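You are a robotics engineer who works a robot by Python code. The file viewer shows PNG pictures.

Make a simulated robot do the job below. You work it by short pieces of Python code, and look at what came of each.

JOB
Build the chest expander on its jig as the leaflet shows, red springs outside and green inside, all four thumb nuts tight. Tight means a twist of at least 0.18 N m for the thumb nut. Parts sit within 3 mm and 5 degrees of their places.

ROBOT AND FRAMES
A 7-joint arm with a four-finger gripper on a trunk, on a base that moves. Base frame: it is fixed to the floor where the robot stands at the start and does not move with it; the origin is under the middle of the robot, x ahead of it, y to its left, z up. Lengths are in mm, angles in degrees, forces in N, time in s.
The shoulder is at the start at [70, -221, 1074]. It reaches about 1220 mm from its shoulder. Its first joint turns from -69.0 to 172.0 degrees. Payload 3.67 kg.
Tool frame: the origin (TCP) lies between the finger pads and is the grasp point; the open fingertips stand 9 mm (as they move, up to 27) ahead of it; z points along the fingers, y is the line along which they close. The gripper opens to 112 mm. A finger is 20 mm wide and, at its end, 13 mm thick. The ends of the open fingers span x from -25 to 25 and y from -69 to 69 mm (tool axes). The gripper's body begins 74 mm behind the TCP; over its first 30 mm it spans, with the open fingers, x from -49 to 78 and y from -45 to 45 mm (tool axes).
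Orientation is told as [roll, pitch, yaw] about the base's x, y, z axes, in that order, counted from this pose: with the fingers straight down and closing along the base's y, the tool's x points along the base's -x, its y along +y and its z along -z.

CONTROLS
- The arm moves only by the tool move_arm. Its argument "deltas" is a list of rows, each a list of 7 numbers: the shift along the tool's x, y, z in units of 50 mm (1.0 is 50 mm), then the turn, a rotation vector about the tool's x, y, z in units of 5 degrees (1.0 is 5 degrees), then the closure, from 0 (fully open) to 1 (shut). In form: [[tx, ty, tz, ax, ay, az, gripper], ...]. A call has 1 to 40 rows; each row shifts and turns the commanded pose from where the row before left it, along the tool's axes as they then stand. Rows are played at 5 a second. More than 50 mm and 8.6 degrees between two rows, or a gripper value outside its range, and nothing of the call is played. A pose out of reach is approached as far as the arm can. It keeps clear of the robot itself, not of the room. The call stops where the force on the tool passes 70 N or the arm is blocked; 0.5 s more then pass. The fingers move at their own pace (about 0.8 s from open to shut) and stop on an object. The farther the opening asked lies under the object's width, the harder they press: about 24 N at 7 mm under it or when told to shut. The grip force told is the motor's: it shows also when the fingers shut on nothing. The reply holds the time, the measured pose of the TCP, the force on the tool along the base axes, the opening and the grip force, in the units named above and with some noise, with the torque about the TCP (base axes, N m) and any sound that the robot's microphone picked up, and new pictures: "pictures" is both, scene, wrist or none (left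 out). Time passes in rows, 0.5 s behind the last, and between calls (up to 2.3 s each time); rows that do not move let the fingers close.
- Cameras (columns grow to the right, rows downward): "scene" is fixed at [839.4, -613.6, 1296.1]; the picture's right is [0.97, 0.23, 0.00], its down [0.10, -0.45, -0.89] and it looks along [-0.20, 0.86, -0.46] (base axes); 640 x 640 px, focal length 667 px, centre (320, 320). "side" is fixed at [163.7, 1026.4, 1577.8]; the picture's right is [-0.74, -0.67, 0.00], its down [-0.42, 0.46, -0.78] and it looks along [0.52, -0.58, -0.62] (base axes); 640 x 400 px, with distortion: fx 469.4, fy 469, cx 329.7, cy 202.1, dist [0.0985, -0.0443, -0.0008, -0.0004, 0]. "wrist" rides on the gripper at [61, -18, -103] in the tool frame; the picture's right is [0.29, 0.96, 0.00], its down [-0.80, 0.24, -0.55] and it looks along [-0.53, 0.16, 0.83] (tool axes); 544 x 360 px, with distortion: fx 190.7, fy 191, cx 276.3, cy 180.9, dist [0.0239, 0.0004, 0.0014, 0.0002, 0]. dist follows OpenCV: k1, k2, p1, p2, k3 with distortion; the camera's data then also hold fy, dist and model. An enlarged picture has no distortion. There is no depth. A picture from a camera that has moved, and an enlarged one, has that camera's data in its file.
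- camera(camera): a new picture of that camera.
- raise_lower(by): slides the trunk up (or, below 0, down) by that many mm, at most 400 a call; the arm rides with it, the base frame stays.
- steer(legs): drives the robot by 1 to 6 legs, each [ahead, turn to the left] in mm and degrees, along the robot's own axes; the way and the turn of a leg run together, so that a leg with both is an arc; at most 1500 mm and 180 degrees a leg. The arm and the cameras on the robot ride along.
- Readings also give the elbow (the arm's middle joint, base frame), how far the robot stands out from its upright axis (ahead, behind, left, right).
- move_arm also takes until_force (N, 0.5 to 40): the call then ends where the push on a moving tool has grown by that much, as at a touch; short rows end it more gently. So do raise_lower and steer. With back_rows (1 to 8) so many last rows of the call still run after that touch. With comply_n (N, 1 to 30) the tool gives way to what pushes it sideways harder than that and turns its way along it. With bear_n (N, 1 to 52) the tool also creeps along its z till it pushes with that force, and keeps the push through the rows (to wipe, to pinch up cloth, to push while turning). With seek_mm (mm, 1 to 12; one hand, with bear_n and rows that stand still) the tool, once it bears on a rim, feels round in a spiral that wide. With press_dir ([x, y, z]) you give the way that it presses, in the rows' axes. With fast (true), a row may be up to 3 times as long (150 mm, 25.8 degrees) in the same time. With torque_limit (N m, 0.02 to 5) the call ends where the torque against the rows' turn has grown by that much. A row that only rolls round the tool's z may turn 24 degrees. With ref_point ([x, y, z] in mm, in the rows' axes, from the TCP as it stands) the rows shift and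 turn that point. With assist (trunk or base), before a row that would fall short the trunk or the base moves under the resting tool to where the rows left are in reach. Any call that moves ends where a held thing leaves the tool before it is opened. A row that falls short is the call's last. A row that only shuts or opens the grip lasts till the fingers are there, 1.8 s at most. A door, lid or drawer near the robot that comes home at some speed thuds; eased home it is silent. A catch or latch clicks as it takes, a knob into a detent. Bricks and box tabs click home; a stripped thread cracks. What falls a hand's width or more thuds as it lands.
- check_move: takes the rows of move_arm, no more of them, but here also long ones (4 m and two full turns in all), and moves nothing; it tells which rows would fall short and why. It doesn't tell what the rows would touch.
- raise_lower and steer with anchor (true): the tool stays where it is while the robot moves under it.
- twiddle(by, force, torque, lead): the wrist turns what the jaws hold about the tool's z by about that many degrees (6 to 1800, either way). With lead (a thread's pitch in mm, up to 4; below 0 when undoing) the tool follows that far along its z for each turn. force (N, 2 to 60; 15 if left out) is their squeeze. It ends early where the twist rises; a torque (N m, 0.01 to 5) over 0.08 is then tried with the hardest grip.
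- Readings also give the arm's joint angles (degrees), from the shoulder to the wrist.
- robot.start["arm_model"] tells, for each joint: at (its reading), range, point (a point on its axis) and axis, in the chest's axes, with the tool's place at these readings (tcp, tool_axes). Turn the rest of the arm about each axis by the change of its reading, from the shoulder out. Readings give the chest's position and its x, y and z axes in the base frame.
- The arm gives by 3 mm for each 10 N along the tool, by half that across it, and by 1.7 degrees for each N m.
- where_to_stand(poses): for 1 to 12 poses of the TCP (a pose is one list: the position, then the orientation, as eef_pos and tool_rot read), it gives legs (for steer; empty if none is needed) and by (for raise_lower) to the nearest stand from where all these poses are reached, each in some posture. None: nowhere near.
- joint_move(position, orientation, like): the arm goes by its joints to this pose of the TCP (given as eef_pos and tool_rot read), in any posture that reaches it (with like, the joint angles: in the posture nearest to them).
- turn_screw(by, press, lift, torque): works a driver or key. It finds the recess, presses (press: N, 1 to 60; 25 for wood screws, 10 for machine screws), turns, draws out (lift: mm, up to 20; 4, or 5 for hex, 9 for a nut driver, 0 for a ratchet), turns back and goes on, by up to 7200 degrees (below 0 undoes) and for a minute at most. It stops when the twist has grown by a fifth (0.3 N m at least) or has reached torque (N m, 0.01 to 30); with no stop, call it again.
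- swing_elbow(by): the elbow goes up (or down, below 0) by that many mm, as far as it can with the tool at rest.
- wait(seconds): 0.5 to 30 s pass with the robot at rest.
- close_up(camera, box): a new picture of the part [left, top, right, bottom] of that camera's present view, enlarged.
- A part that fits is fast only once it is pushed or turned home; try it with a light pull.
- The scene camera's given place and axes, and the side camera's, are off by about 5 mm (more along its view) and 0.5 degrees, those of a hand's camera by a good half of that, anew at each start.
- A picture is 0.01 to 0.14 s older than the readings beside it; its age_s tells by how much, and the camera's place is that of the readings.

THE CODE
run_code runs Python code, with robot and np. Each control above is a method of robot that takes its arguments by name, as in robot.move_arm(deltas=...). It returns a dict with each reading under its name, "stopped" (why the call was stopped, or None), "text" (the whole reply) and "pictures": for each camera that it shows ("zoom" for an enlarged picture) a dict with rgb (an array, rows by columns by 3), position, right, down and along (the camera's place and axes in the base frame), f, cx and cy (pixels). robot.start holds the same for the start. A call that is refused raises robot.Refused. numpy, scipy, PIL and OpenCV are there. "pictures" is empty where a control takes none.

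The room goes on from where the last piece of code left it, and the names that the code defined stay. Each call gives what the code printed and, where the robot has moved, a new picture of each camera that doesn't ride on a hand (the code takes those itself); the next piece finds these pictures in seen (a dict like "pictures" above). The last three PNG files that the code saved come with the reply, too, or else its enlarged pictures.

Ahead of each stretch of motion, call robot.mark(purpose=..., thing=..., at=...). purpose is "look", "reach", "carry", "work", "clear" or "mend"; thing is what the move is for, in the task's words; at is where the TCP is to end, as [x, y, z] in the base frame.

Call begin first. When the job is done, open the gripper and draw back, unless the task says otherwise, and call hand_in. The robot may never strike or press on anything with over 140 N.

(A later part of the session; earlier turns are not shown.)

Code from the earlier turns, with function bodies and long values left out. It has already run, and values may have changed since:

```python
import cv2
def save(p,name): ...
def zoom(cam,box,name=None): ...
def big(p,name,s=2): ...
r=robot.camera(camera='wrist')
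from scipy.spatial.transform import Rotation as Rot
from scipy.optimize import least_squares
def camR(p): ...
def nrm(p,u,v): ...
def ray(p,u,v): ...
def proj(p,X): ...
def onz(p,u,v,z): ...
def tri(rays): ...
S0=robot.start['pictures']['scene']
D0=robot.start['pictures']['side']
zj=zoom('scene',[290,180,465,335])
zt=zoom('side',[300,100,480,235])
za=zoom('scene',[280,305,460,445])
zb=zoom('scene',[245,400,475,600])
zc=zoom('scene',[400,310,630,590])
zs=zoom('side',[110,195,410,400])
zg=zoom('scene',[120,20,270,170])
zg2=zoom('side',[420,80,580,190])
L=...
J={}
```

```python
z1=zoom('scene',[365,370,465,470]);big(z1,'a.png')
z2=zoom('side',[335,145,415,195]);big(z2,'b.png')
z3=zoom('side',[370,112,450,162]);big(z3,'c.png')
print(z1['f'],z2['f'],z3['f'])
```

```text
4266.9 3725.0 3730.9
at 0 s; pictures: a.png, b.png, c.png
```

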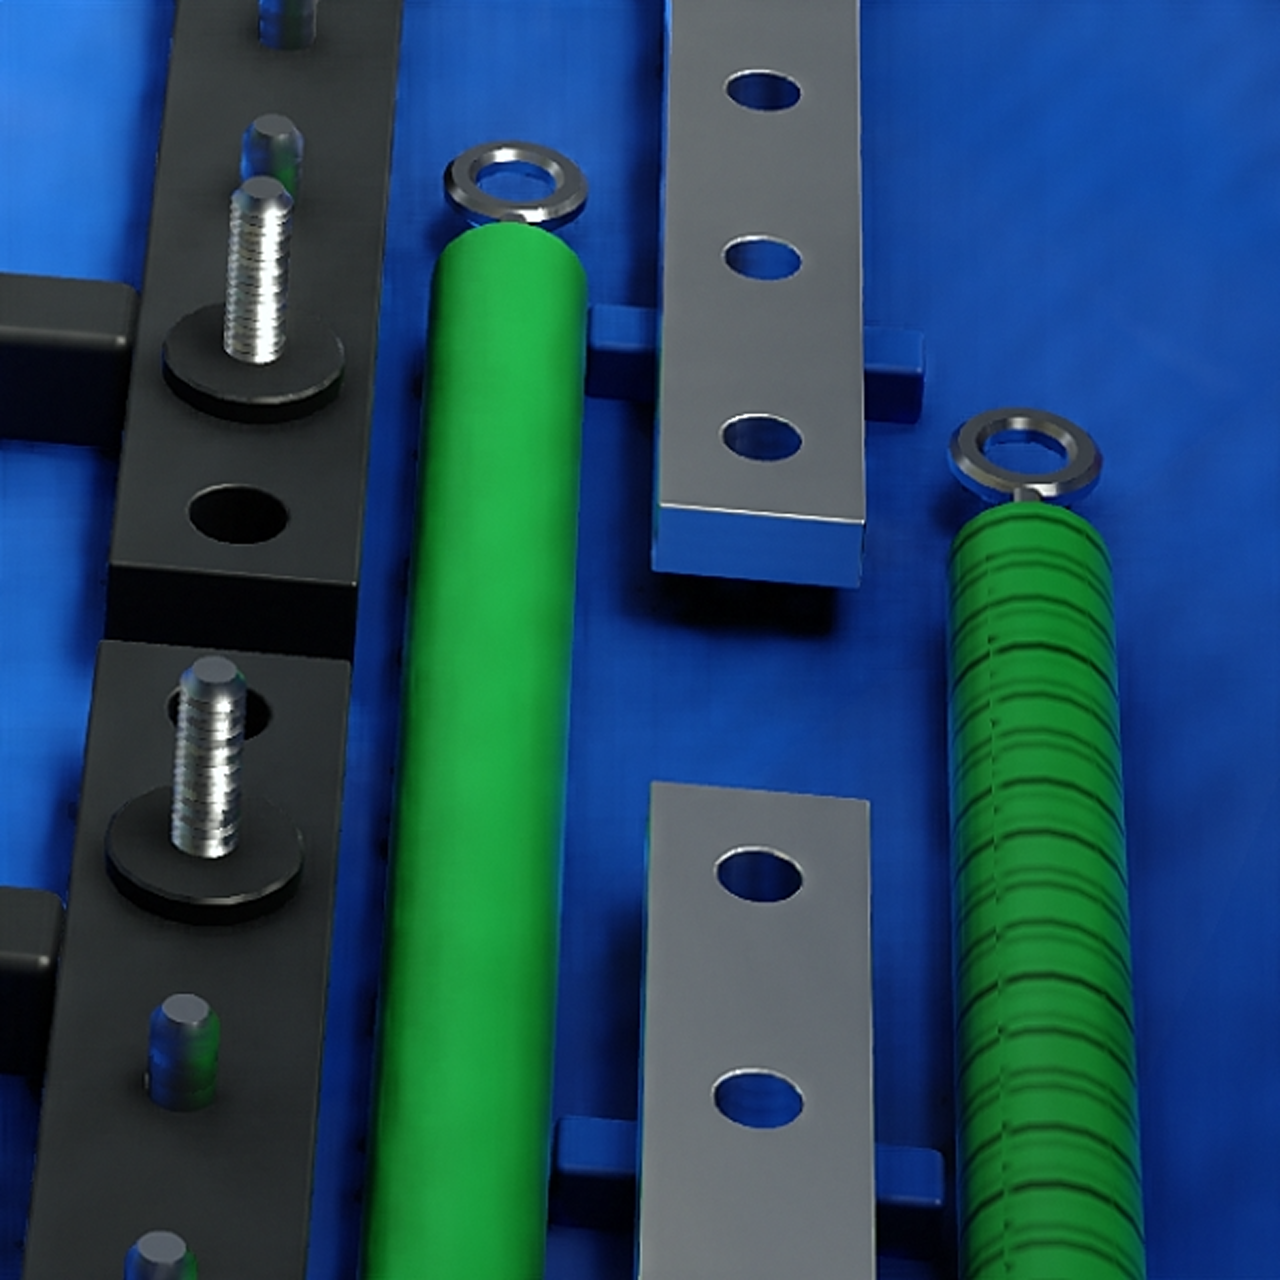

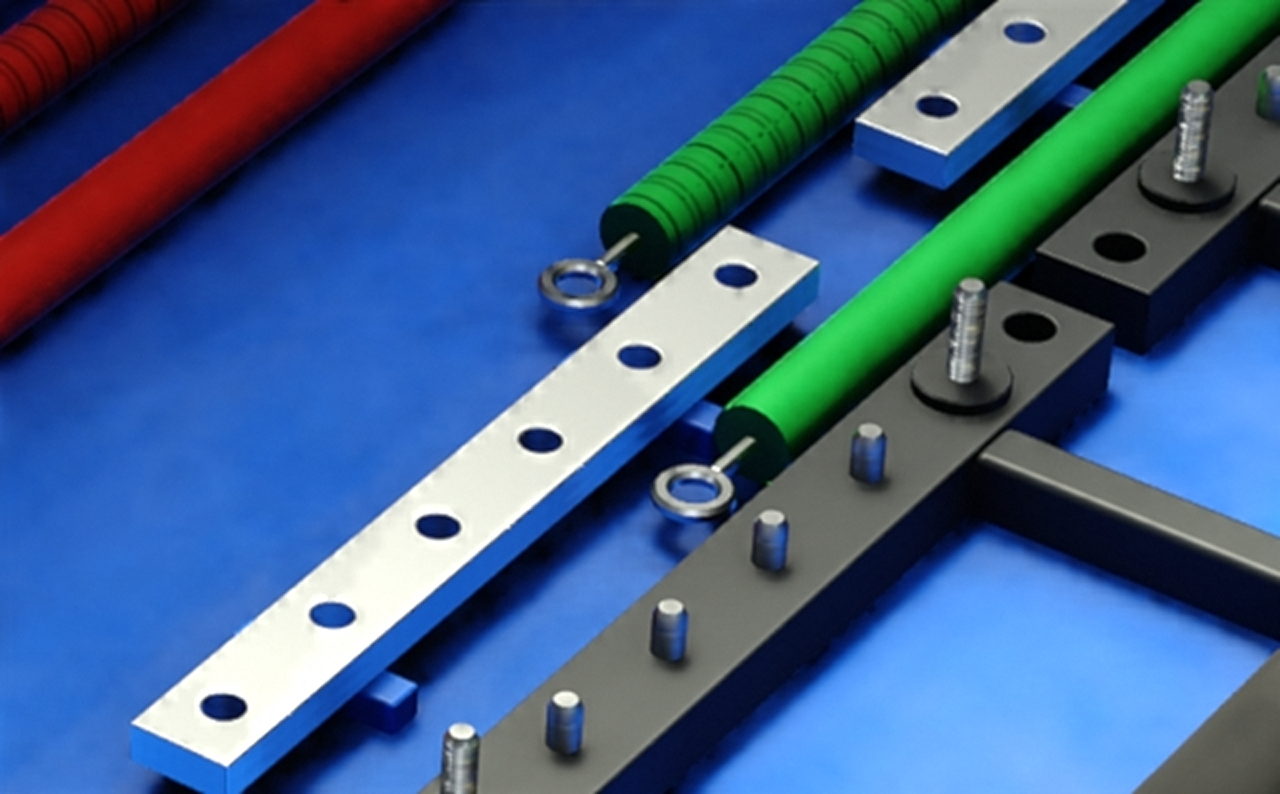

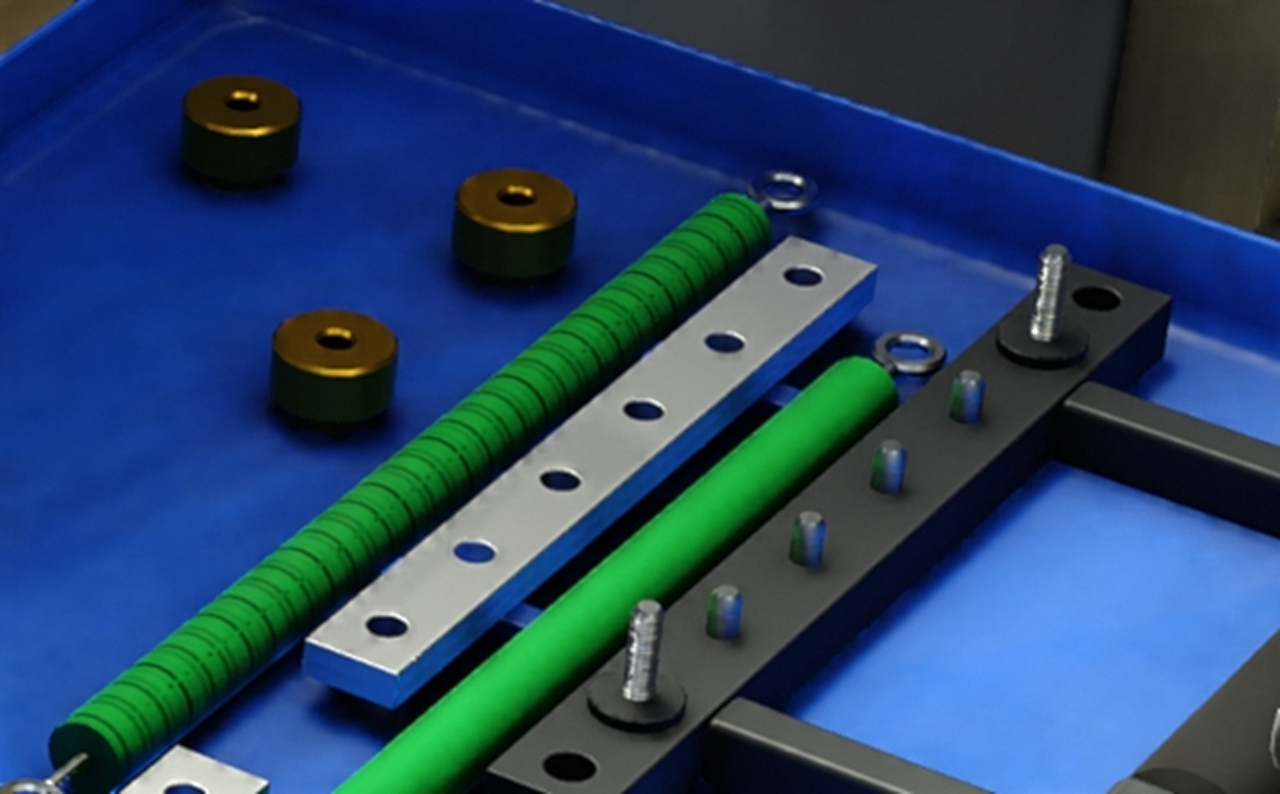

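```python
z4=zoom('scene',[350,480,470,600]);big(z4,'a.png')
z5=zoom('scene',[445,315,555,425]);big(z5,'b.png')
z6=zoom('side',[295,128,385,198]);big(z6,'c.png')
```

```text
at 0 s; pictures: a.png, b.png, c.png
```

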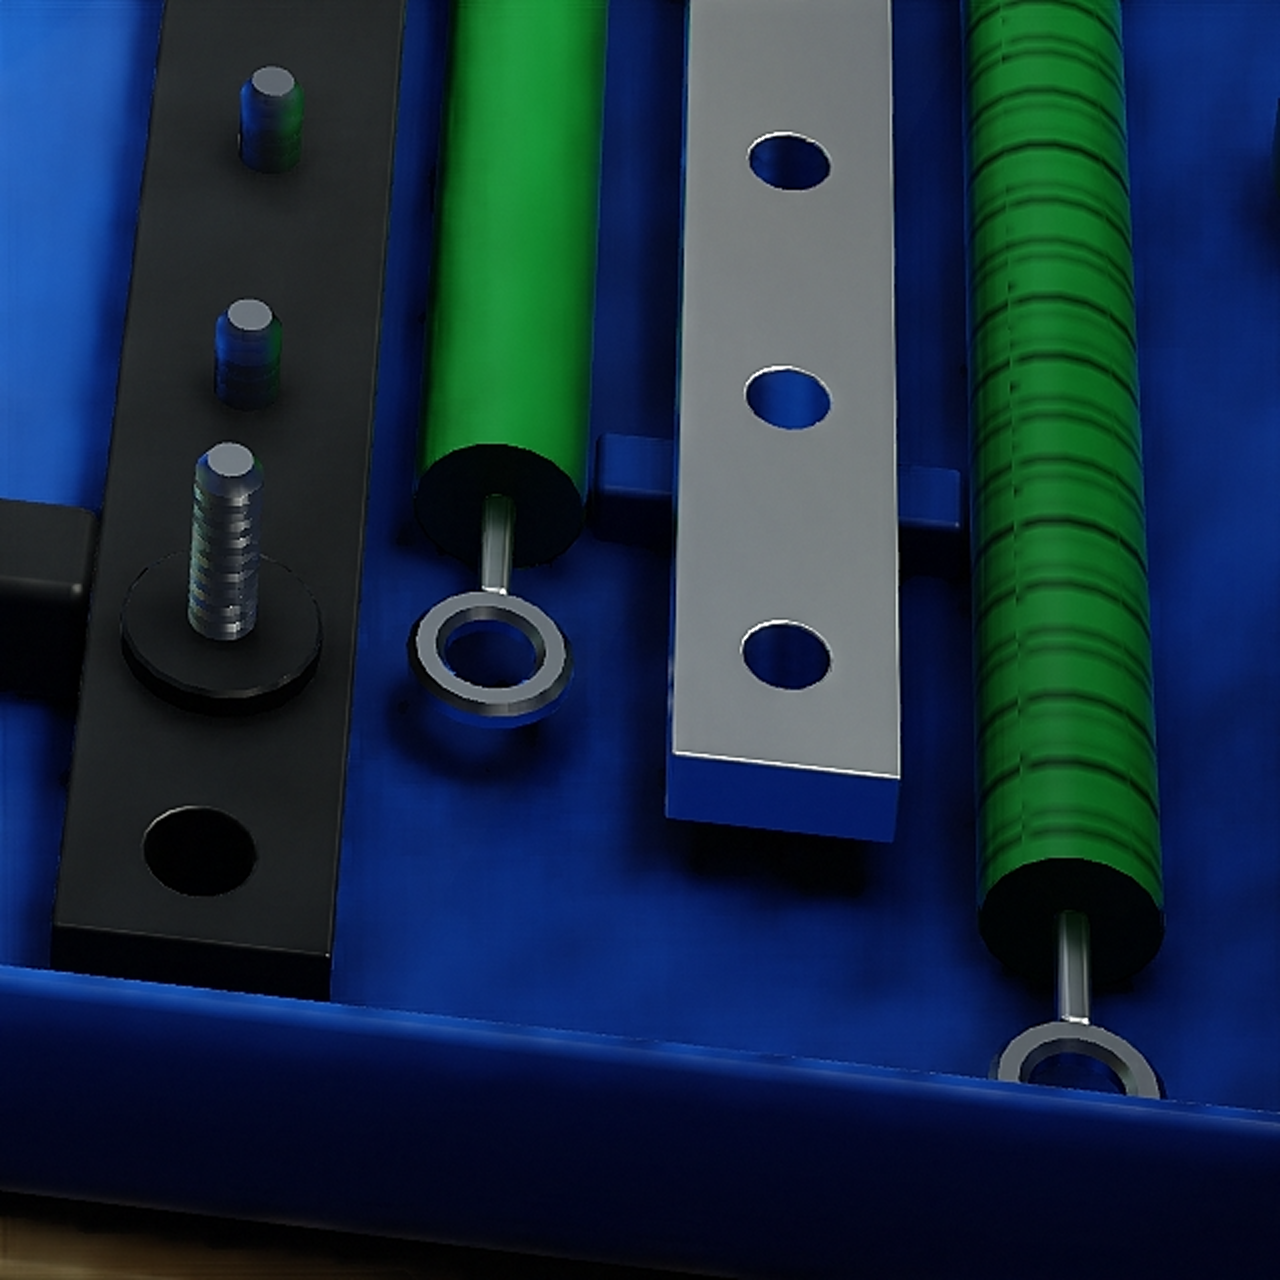

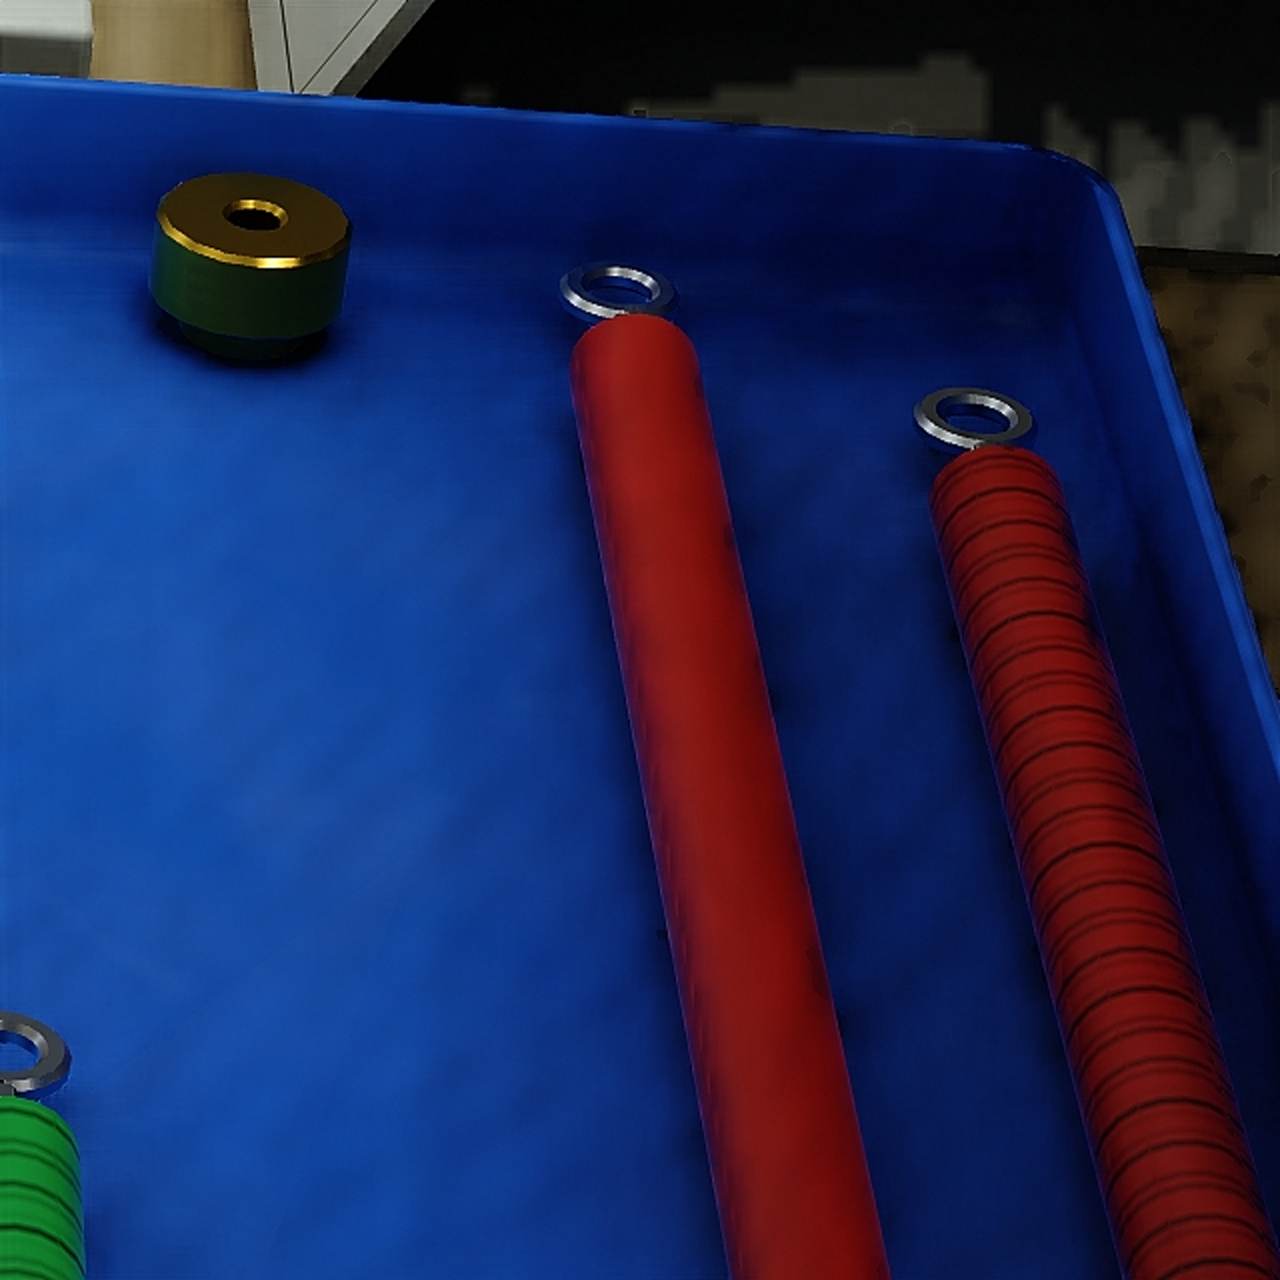

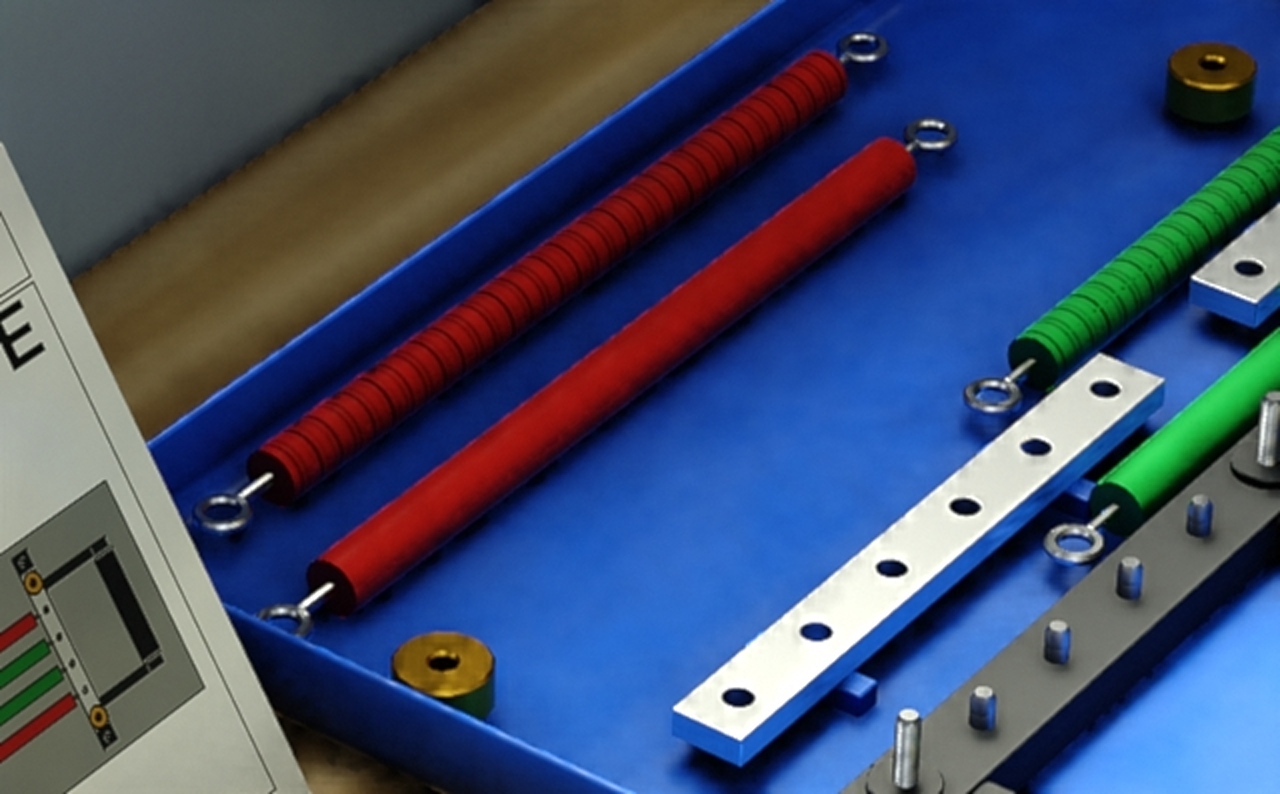

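```python
z7=zoom('scene',[460,440,590,570]);big(z7,'a.png')
z8=zoom('scene',[360,310,450,400]);big(z8,'b.png')
z9=zoom('side',[345,168,445,230]);big(z9,'c.png')
```

```text
at 0 s; pictures: a.png, b.png, c.png
```

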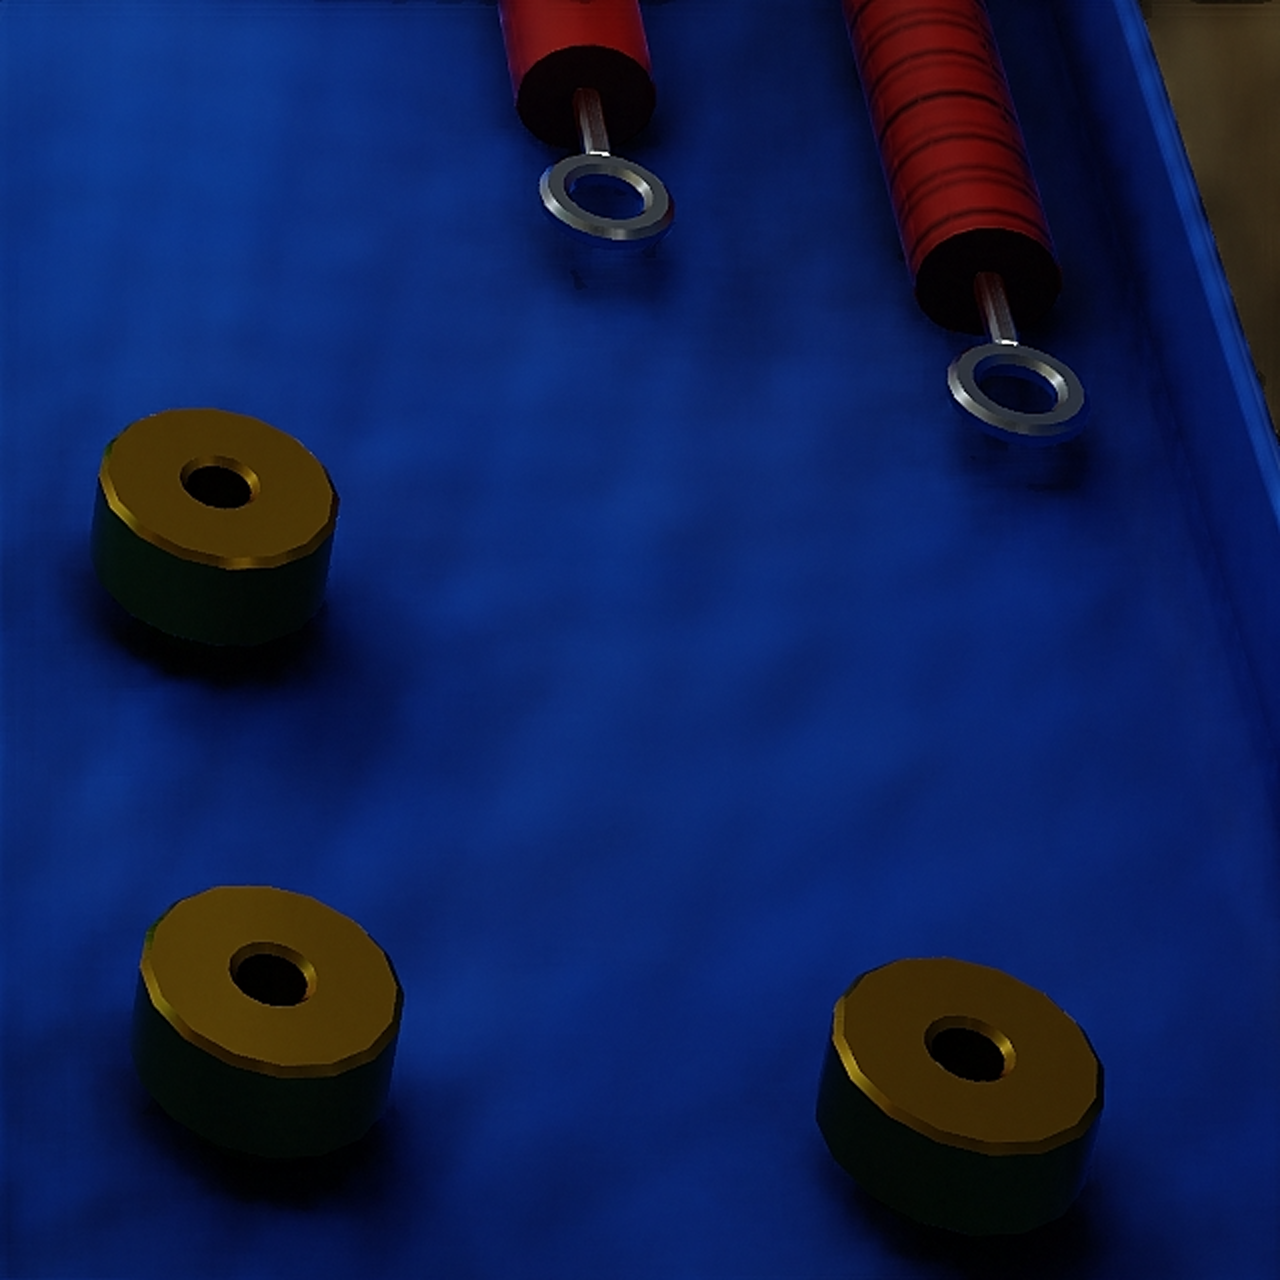

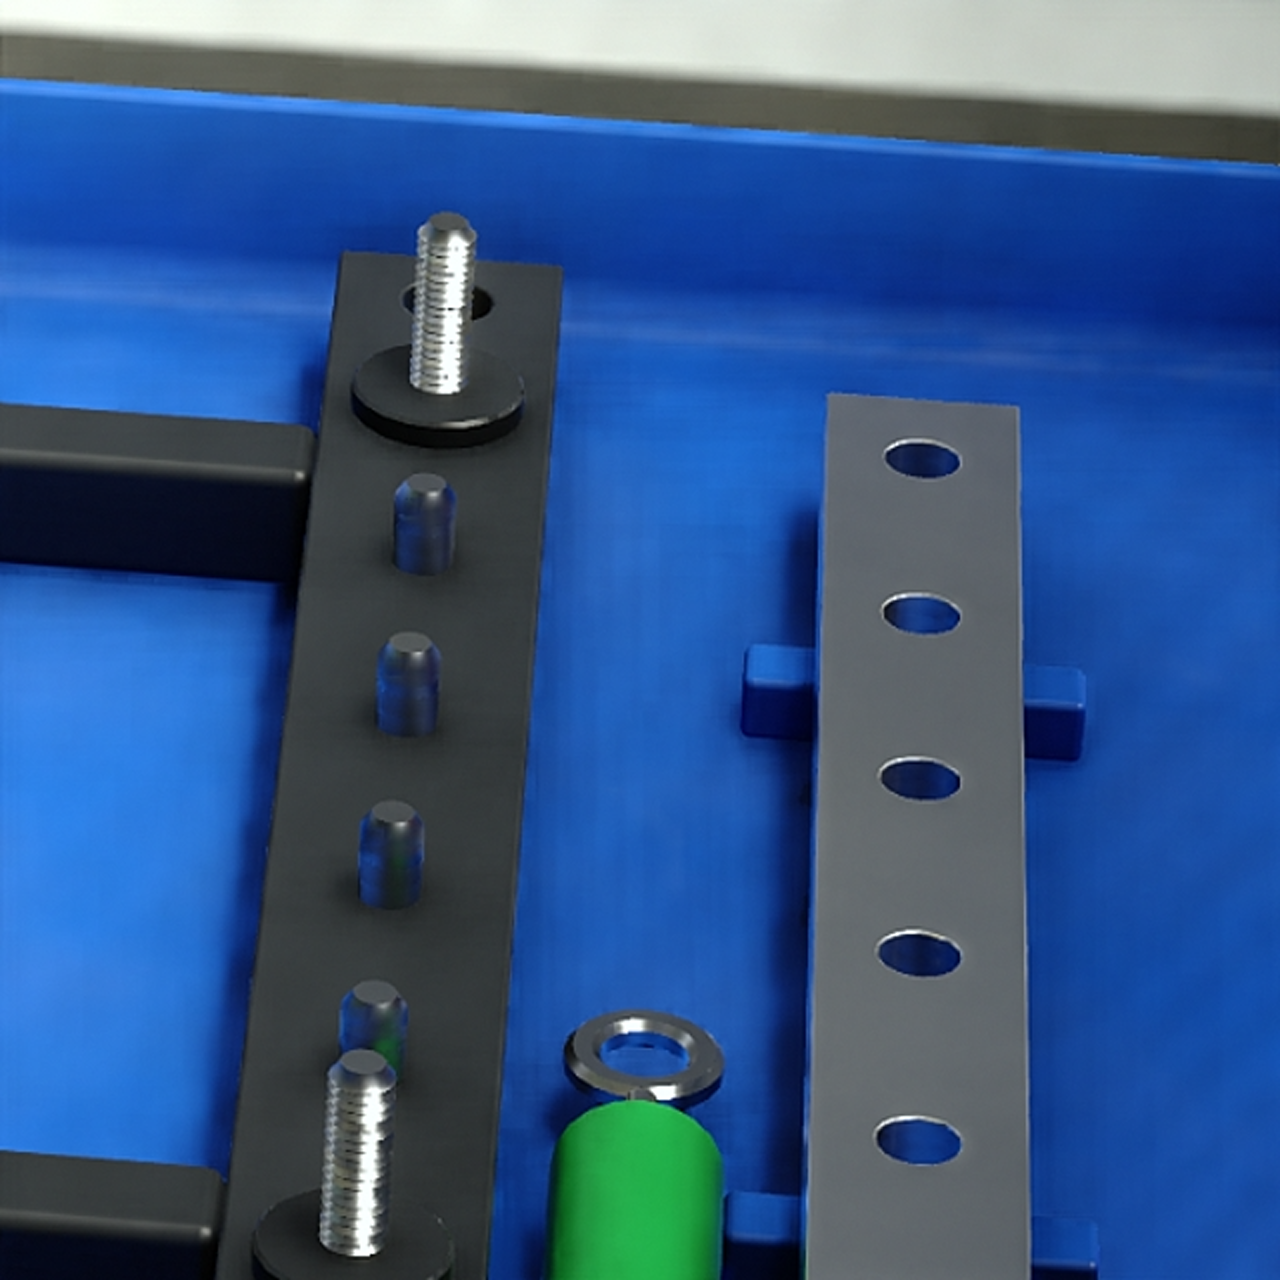

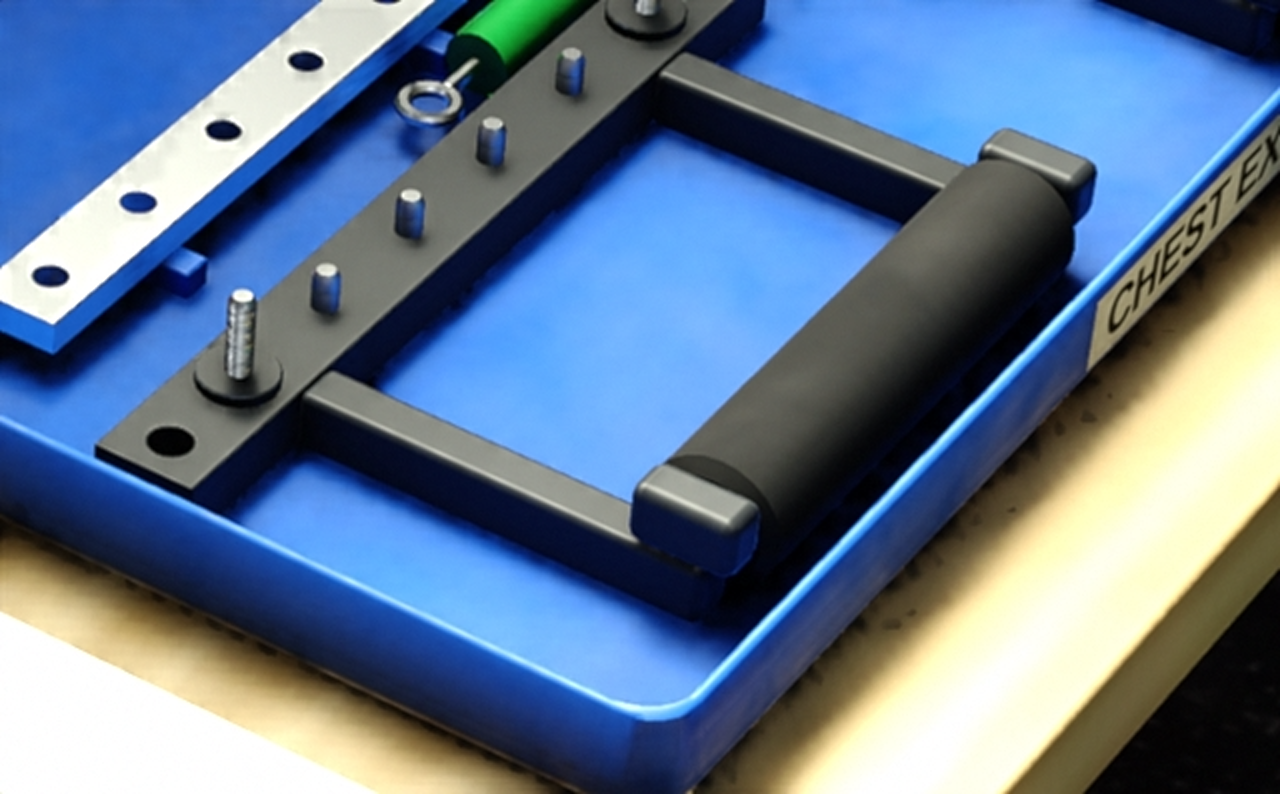

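```python
for i in range(4):
    r=robot.camera(camera='wrist'); print(r['text'][:300].replace('\n',' | ')); print(r['pictures']['wrist']['position'],r['pictures']['wrist']['along']*1000)
print(r.keys())
```

```text
taken
[ 388.9  278.4 1179.5] [ 530.7  160.2 -832.2]
taken
[ 388.9  278.4 1179.5] [ 530.7  160.2 -832.2]
taken
[ 388.9  278.4 1179.5] [ 530.7  160.2 -832.2]
taken
[ 388.9  278.4 1179.5] [ 530.7  160.2 -832.2]
dict_keys(['stopped', 'text', 'taken', 'pictures'])
at 0 s; pictures: none, as the robot has not moved
```

```python
R0=np.diag([-1.,1,-1])
def Rrpy(rpy): return Rot.from_euler('xyz',rpy,degrees=True).as_matrix()@R0
def rpyR(R): return Rot.from_matrix(R@R0.T).as_euler('xyz',degrees=True)
OBS=[]   # (name, cam, normalised xy, sigma, pose id or None)
POSES={0:(np.array(robot.start['eef_pos'],float),Rrpy(robot.start['tool_rot']))}
CAM0={'scene':(np.array(S0['position']),camR(S0)),'side':(np.array(D0['position']),camR(D0))}
def which(p):
    for k,(o,R) in CAM0.items():
        if np.linalg.norm(p['position']-o)<1: return k
    return 'wrist'
def ob(name,p,u,v,pose=None,s=2,sig=None):
    c=which(p)
    OBS.append(dict(name=name,cam=c,n=nrm(p,u/s,v/s),sig=(sig or 1.0)/p['f'],pose=pose,o=np.array(p['position'],float),R=camR(p)))
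for n,(a,b) in L.items():
    if n[0]=='o' or 'top' in n: ob(n,zj,*a);ob(n,zs,*b)
D={'H1.h1':[(z1,238,514),(z2,1029,327)],'H1.h2':[(z8,448,302),(z9,170,441)],
'H1.s1':[(z1,262,187),(z2,971,286),(z8,363,1061)],'H1.s2':[(z8,447,221),(z2,461,731),(z9,243,296)],
'H1.p1':[(z1,273,126),(z2,870,431),(z8,375,992)],'H1.p2':[(z8,393,811),(z2,771,518)],'H1.p3':[(z8,410,642),(z2,670,608)],'H1.p4':[(z8,426,483),(z2,565,699)],
'H2.h2':[(z1,219,711),(z2,1119,247),(z3,570,766)],'H2.h1':[(z4,199,851),(z3,1097,298)],
'H2.s2':[(z1,214,670),(z2,1198,88),(z3,648,607)],'H2.s1':[(z4,230,460),(z3,1056,251)],
'H2.p4':[(z1,185,1009),(z3,726,592)],'H2.p3':[(z1,161,1247),(z3,810,518)],'H2.p2':[(z4,273,82),(z3,891,446)],'H2.p1':[(z4,250,315),(z3,969,377)],
'B1.1':[(z1,762,437),(z2,736,275)],'B1.2':[(z1,762,257),(z2,639,356),(z8,918,1139)],'B1.3':[(z1,762,90),(z2,540,439),(z8,919,952)],'B1.4':[(z8,920,778),(z2,437,526)],'B1.5':[(z8,921,613),(z2,332,614)],'B1.6':[(z8,922,458),(z2,223,706)],
'B2.6':[(z1,759,874),(z2,937,105),(z3,387,626)],'B2.5':[(z1,758,1098),(z2,1025,32),(z3,474,551)],'B2.4':[(zb,996,498),(z3,560,479)],'B2.3':[(z4,789,160),(z3,644,409)],'B2.2':[(z4,788,398),(z3,725,342)],'B2.1':[(z4,786,654),(z3,803,276)],
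'B1.ca':[(z1,659,505),(z2,819,262)],'B1.cb':[(z1,865,521),(z2,730,225)],'B2.ca':[(z1,651,782),(z2,947,156)],'B2.cb':[(z1,870,801),(z2,856,120)],
'G1.b':[(z1,516,180),(z2,693,486),(z8,644,1052)],'G1.a':[(z4,491,648),(z3,909,349)],
'G2.b':[(z1,1026,449),(z2,578,280)],'G2.a':[(z4,1078,1085),(z3,784,187)],
'R1.a':[(z7,608,193),(z6,930,131)],'R1.b':[(z5,619,288),(z6,285,619)],'R2.a':[(z7,1017,386),(z6,862,44)],'R2.b':[(z5,975,414),(z6,222,509)],
'N1':[(z5,255,215),(z6,443,660)],'N2':[(z7,220,481),(z3,336,338)],'N3':[(z7,273,974),(z3,517,195)],'N4':[(z7,970,1049),(z3,242,100)]}
D['B2.4']=[(zb,996,498),(z3,560,479)]
for n,l in D.items():
    for p,u,v in l: ob(n,p,u,v)
# tool features
for n,uv in {'T.scr+-u':(393,265),'T.scr--u':(625,271),'T.scr+-d':(420,553),'T.scr--d':(649,562)}.items(): ob(n,zg,*uv,pose=0)
for n,uv in {'T.scr-+u':(464,183),'T.scr++u':(617,236),'T.scr-+d':(431,343),'T.scr++d':(577,398)}.items(): ob(n,zg2,*uv,pose=0)
TFIX={'T.pa':(-5,56,9),'T.pb':(-25,56,9),'T.pc':(5,56,9),'T.pd':(5,-56,9),'T.pe':(25,-56,9)}
ob('T.pa',zg,833,1049,0,sig=2.5);ob('T.pb',zg,941,1053,0,sig=2.5);ob('T.pc',zg,780,1045,0,sig=2.5);ob('T.pd',zg2,627,552,0,sig=2.5);ob('T.pe',zg2,700,579,0,sig=2.5)
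LEVEL=[[n for n in L if n[0]=='o'],[n for n in L if 'top' in n],['H1.h1','H1.h2','H2.h1','H2.h2'],['H1.s1','H1.s2','H2.s1','H2.s2'],[f'H{i}.p{j}' for i in (1,2) for j in (1,2,3,4)],[n for n in D if n[0]=='B'],[n for n in D if n[0] in 'GR'],['N1','N2','N3','N4']]
CORR={k:np.zeros(6) for k in ['scene','side','wrist']};PT={};SCR=np.array([20.,43,-135,-80])
def rv(v): return Rot.from_rotvec(np.radians(v)).as_matrix()
def fixc(c,o,R,C=None):
    k=(C or CORR)[c]; return o+R@k[:3],R@rv(k[3:])
def fx(p):
    o,R=fixc(which(p),np.array(p['position'],float),camR(p));q=dict(p);q.update(position=o,right=R[:,0],down=R[:,1],along=R[:,2]);return q
def toolpt(n,scr):
    if n in TFIX: return np.array(TFIX[n],float)
    return np.array([scr[0]*(1 if n[5]=='+' else -1),scr[1]*(1 if n[6]=='+' else -1),scr[2] if n[7]=='u' else scr[3]])
DIST=[]
def BA(verbose=True,psig=0.4,rsig=0.1):
    global SCR,PC
    names=sorted({o['name'] for o in OBS if not o['name'].startswith('T.')})
    for n in names:
        if n not in PT:
            rs=[]
            for o in OBS:
                if o['name']==n:
                    oo,R=fixc(o['cam'],o['o'],o['R']);d=R@np.array([*o['n'],1]);rs.append((oo,d/np.linalg.norm(d)))
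            PT[n]=tri(rs)[0]
    pids=sorted({o['pose'] for o in OBS if o['pose'] is not None})
    ix={n:22+6*len(pids)+3*i for i,n in enumerate(names)};px={k:22+6*i for i,k in enumerate(pids)}
    x0=np.concatenate([CORR['scene'],CORR['side'],CORR['wrist'],SCR,np.zeros(6*len(pids))]+[PT[n] for n in names])
    def f(x):
        C={'scene':x[:6],'side':x[6:12],'wrist':x[12:18]};CR={k:rv(v[3:]) for k,v in C.items()};PR={k:rv(x[i+3:i+6]) for k,i in px.items()};res=[]
        for o in OBS:
            oo=o['o']+o['R']@C[o['cam']][:3];R=o['R']@CR[o['cam']]
            if o['name'].startswith('T.'):
                P,Rt=POSES[o['pose']];X=P+Rt@toolpt(o['name'],x[18:22])
                if o['cam']!='wrist': X=P+x[px[o['pose']]:px[o['pose']]+3]+PR[o['pose']]@(X-P)
            else:
                X=x[ix[o['name']]:ix[o['name']]+3]
                if o['cam']=='wrist':
                    P=POSES[o['pose']][0];oo=P+x[px[o['pose']]:px[o['pose']]+3]+PR[o['pose']]@(oo-P);R=PR[o['pose']]@R
            c=R.T@(X-oo);res+=list((c[:2]/c[2]-o['n'])/o['sig'])
        for k,s in (('scene',1),('side',1),('wrist',.6)): res+=list(C[k]/(s*np.array([4,4,7,.4,.4,.4])))
        for k,i in px.items(): res+=list(x[i:i+6]/np.array([psig]*3+[rsig]*3))
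        for g in LEVEL:
            z=np.array([x[ix[n]+2] for n in g if n in ix]);res+=list((z-z.mean())/0.05)
        for g in DIST:
            z=np.array([np.linalg.norm(x[ix[a]:ix[a]+3]-x[ix[b]:ix[b]+3]) for a,b in g]);res+=list((z-z.mean())/0.05)
        return np.array(res)
    s=least_squares(f,x0,loss='soft_l1',f_scale=2,x_scale='jac');x=s.x
    CORR.update(scene=x[:6],side=x[6:12],wrist=x[12:18]);SCR=x[18:22];PC={k:x[i:i+6] for k,i in px.items()}
    for n in names: PT[n]=x[ix[n]:ix[n]+3].copy()
    r=f(x)[:2*len(OBS)].reshape(-1,2)
    if verbose:
        print(CORR,SCR,'rms',np.sqrt((r**2).mean()));print(PC)
        print([(o['name'],o['cam'],o['pose'],e.round(1).tolist()) for o,e in zip(OBS,r) if np.abs(e).max()>1.8])
        cov=np.linalg.pinv(s.jac.T@s.jac);sd=np.sqrt(np.diag(cov))
        for n in ['pinLN top','pinRF top','N4','H2.h1']: print(n,PT[n],'sd',sd[ix[n]:ix[n]+3])
import time;t=time.time();BA();print(time.time()-t)
A5=np.radians(5);U=np.array([np.cos(A5),np.sin(A5),0]);V=np.array([-np.sin(A5),np.cos(A5),0]);Z=np.array([0,0,1.])
for n in sorted(PT): print(n,PT[n],'uv',np.array([PT[n]@U,PT[n]@V]))
```

```text
{'scene': array([ 1.71, -2.23,  3.17, -0.12,  0.04, -0.21]), 'side': array([-2.95,  0.77,  2.82, -0.37, -0.12, -0.07]), 'wrist': array([ 0., -0.,  0., -0.,  0.,  0.])} [  19.08   41.22 -129.64  -87.53] rms 0.26593645686256706
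{0: array([-0.03, -0.04, -0.  , -0.01,  0.01, -0.01])}
[]
pinLN top [564.87 757.2  831.2 ] sd [1.68 3.11 1.43]
pinRF top [798.25 495.34 831.2 ] sd [1.91 2.72 1.43]
N4 [ 955.49 -110.82  818.35] sd [2.77 3.07 1.49]
H2.h1 [ 783.72 -165.2   815.13] sd [2.18 2.93 1.45]
3.2604622840881348
B1.1 [810.59  98.34 816.18] uv [816.07  27.32]
B1.2 [807.63 130.48 816.18] uv [815.93  59.59]
B1.3 [804.72 162.42 816.18] uv [815.81  91.66]
B1.4 [801.9  194.45 816.17] uv [815.8  123.82]
B1.5 [799.03 226.39 816.18] uv [815.72 155.89]
B1.6 [796.16 258.39 816.18] uv [815.65 188.02]
B1.ca [801.96  84.57 816.17] uv [806.28  14.35]
B1.cb [821.56  86.27 816.18] uv [825.95  14.34]
B2.1 [ 831.18 -131.64  816.18] uv [ 816.55 -203.58]
B2.2 [828.35 -99.79 816.18] uv [ 816.5  -171.61]
B2.3 [825.43 -67.63 816.19] uv [ 816.4  -139.31]
B2.4 [822.52 -35.61 816.18] uv [ 816.29 -107.16]
B2.5 [819.74  -3.64 816.18] uv [816.31 -75.07]
B2.6 [816.83  28.34 816.18] uv [816.19 -42.96]
B2.ca [805.8   40.11 816.17] uv [806.23 -30.27]
B2.cb [825.72  41.82 816.17] uv [826.23 -30.3 ]
G1.a [ 804.96 -131.12  810.15] uv [ 790.47 -200.78]
G1.b [780.84 148.52 810.15] uv [790.82  79.9 ]
G2.a [ 859.65 -168.43  810.15] uv [ 841.7  -242.71]
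G2.b [835.98 111.4  810.14] uv [842.51  38.12]
H1.h1 [762.24  74.92 815.12] uv [765.87   8.2 ]
H1.h2 [743.67 282.62 815.12] uv [765.47 216.73]
H1.p1 [757.13 130.97 824.12] uv [765.67  64.49]
H1.p2 [754.26 163.16 824.12] uv [765.6  96.8]
H1.p3 [751.38 195.11 824.12] uv [765.52 128.88]
H1.p4 [748.57 226.98 824.12] uv [765.51 160.88]
H1.s1 [760.   99.1 837.2] uv [765.74  32.48]
H1.s2 [745.62 258.94 837.21] uv [765.35 192.97]
H2.h1 [ 783.72 -165.2   815.13] uv [ 766.34 -232.87]
H2.h2 [765.16  42.82 815.13] uv [765.98 -24.03]
H2.p1 [ 778.79 -109.05  824.12] uv [ 766.32 -176.51]
H2.p2 [775.88 -77.16 824.12] uv [ 766.21 -144.49]
H2.p3 [772.94 -45.04 824.12] uv [ 766.08 -112.23]
H2.p4 [770.1  -13.07 824.12] uv [766.03 -80.14]
H2.s1 [ 781.62 -141.12  837.2 ] uv [ 766.34 -208.7 ]
H2.s2 [767.23  18.98 837.2 ] uv [765.97 -47.96]
N1 [855.31 296.19 818.35] uv [877.87 220.52]
N2 [884.1  -46.48 818.35] uv [ 876.69 -123.35]
N3 [ 890.42 -116.59  818.35] uv [ 876.87 -193.75]
N4 [ 955.49 -110.82  818.35] uv [ 942.2  -193.68]
R1.a [927.35  22.99 810.14] uv [925.83 -57.92]
R1.b [901.97 302.31 810.15] uv [924.88 222.55]
R2.a [970.28  -0.52 810.14] uv [966.54 -85.08]
R2.b [945.35 279.75 810.15] uv [966.14 196.3 ]
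oLF in [739.29 772.17 814.49] uv [803.78 704.8 ]
oLF out [730.05 871.81 814.49] uv [803.25 804.86]
oLN in [598.77 759.76 814.49] uv [662.7  704.68]
oRF in [764.2  491.85 814.49] uv [804.16 423.37]
oRF out [773.01 392.66 814.49] uv [804.29 323.8 ]
oRN in [624.14 479.24 814.49] uv [663.53 423.02]
oRN out [633.34 380.28 814.49] uv [664.08 323.64]
pinLF top [773.19 775.36 831.2 ] uv [837.82 705.02]
pinLN top [564.87 757.2  831.2 ] uv [628.72 705.09]
pinRF top [798.25 495.34 831.2 ] uv [838.38 423.88]
pinRN top [589.53 477.58 831.2 ] uv [628.91 424.38]
at 0 s; pictures: none, as the robot has not moved
```

```python
def W(u,v,z): return u*U+v*V+z*Z
def uvz(X): X=np.array(X,float);return np.array([X@U,X@V,X[2]])
def T2(*l,s=2):
    X,e=tri([ray(fx(p),u/s,v/s) for p,u,v in l]);return uvz(X),e
def OZ(p,u,v,z,s=2): return uvz(onz(fx(p),u/s,v/s,z))
def plane(p,a,b,s=2):
    o,d1=ray(fx(p),a[0]/s,a[1]/s);_,d2=ray(fx(p),b[0]/s,b[1]/s);n=np.cross(d1,d2);return o,n/np.linalg.norm(n)
def onplane(p,uv,pl,s=2):
    o,d=ray(fx(p),uv[0]/s,uv[1]/s);return uvz(o+d*((pl[0]-o)@pl[1])/(d@pl[1]))
# far (+v) rim
pl=plane(z8,(0,84),(1279,168)); print('rim +v',onplane(z9,(0,417),pl),onplane(z9,(600,699),pl),onplane(z6,(240,610),pl),onplane(z6,(600,782),pl))
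pl=plane(za,(195,240),(0,790)); print('rim -u',onplane(z9,(720,671),pl),onplane(z9,(1270,100),pl))
pl=plane(zc,(835,125),(1185,1240)); print('rim +u',onplane(z6,(160,436),pl),onplane(z6,(770,8),pl))
pl=plane(z4,(0,972),(1279,1113)); print('rim -v',onplane(z3,(560,8),pl),onplane(z3,(1270,245),pl))
print('spring ends',OZ(z4,499,505,808.6),OZ(z4,1071,923,808.6),OZ(z2,752,442,808.6),OZ(z2,636,238,808.6),OZ(z7,586,95,808.6),OZ(z6,331,586,808.6))
print('spring w',OZ(z4,415,500,808.6),OZ(z4,585,512,808.6),'eye out',OZ(z4,408,650,808.6),OZ(z4,573,662,808.6),'in',OZ(z4,444,654,808.6),OZ(z4,536,660,808.6))
print('pin',OZ(z4,215,375,816),OZ(z4,281,379,816),'stud',OZ(z4,194,475,835),OZ(z4,263,478,835),'hole',OZ(z4,142,848,815.1),OZ(z4,257,854,815.1),'bar hole',OZ(z4,741,651,816.2),OZ(z4,832,657,816.2))
print('nut',OZ(z7,140,965,817.5),OZ(z7,404,995,817.5))
print('blocks',OZ(z4,597,435,808.2),OZ(z4,596,490,808.2),OZ(z4,961,528,808.2),OZ(z1,560,1117,808.2),OZ(z1,556,1170,808.2),OZ(z1,592,305,808.2),OZ(z1,590,346,808.2),OZ(z8,748,645,808.2),OZ(z8,745,678,808.2))
print('block z',T2((z8,748,646),(z2,393,706)))
print('grip blocks',T2((za,200,672),(z9,1038,153)),T2((za,307,312),(z9,697,492)))
print('collar',T2((z1,253,354),(z2,962,376)),T2((z4,222,621),(z3,1043,334)))
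print('jigpin w',OZ(zj,217,745,815),OZ(zj,250,747,815))
za2=zoom('scene',[285,320,365,400]);big(za2,'a.png')
zb2=zoom('scene',[235,415,360,540]);big(zb2,'b.png')
za3=zoom('side',[410,130,490,180]);big(za3,'c.png')
```

```text
rim +v [790.23 241.42 825.07] [650.73 241.51 824.58] [922.27 241.5  825.45] [815.92 242.1  824.8 ]
rim -u [636.08 222.33 825.95] [636.21  -7.02 827.27]
rim +u [986.89 194.51 822.47] [987.1  -68.41 822.09]
rim -v [ 903.83 -256.27  825.17] [ 742.16 -257.09  824.58]
spring ends [ 790.48 -181.42  808.6 ] [ 841.83 -223.7   808.6 ] [791.1   60.43 808.6 ] [842.75  18.4  808.6 ] [925.9  -38.04 808.6 ] [925.85 203.34 808.6 ]
spring w [ 782.7  -181.93  808.6 ] [ 798.44 -181.13  808.6 ] eye out [ 783.04 -200.6   808.6 ] [ 797.94 -199.85  808.6 ] in [ 786.31 -200.61  808.6 ] [ 794.61 -200.1   808.6 ]
pin [ 763.32 -176.27  816.  ] [ 769.48 -175.88  816.  ] stud [ 763.24 -208.75  835.  ] [ 769.31 -208.22  835.  ] hole [ 761.41 -233.22  815.1 ] [ 771.34 -232.43  815.1 ] bar hole [ 812.56 -203.82  816.2 ] [ 820.63 -203.34  816.2 ]
nut [ 864.33 -193.57  817.5 ] [ 889.39 -193.76  817.5 ]
blocks [ 799.26 -170.65  808.2 ] [ 799.38 -177.77  808.2 ] [ 833.09 -177.62  808.2 ] [799.42 -70.23 808.2 ] [799.26 -77.6  808.2 ] [799.26  60.34 808.2 ] [799.23  52.8  808.2 ] [798.89 160.66 808.2 ] [798.73 154.01 808.2 ]
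block z (array([798.94, 161.45, 807.64]), [0.04, 0.04])
grip blocks (array([665.42,  42.21, 829.13]), [0.03, 0.03]) (array([665.26, 182.41, 829.21]), [0.16, 0.16])
collar (array([765.81,  32.12, 817.73]), [0.03, 0.03]) (array([ 766.42, -209.04,  818.22]), [0.02, 0.02])
jigpin w [624.97 425.16 815.  ] [633.26 425.16 815.  ]
at 0 s; pictures: a.png, b.png, c.png
```

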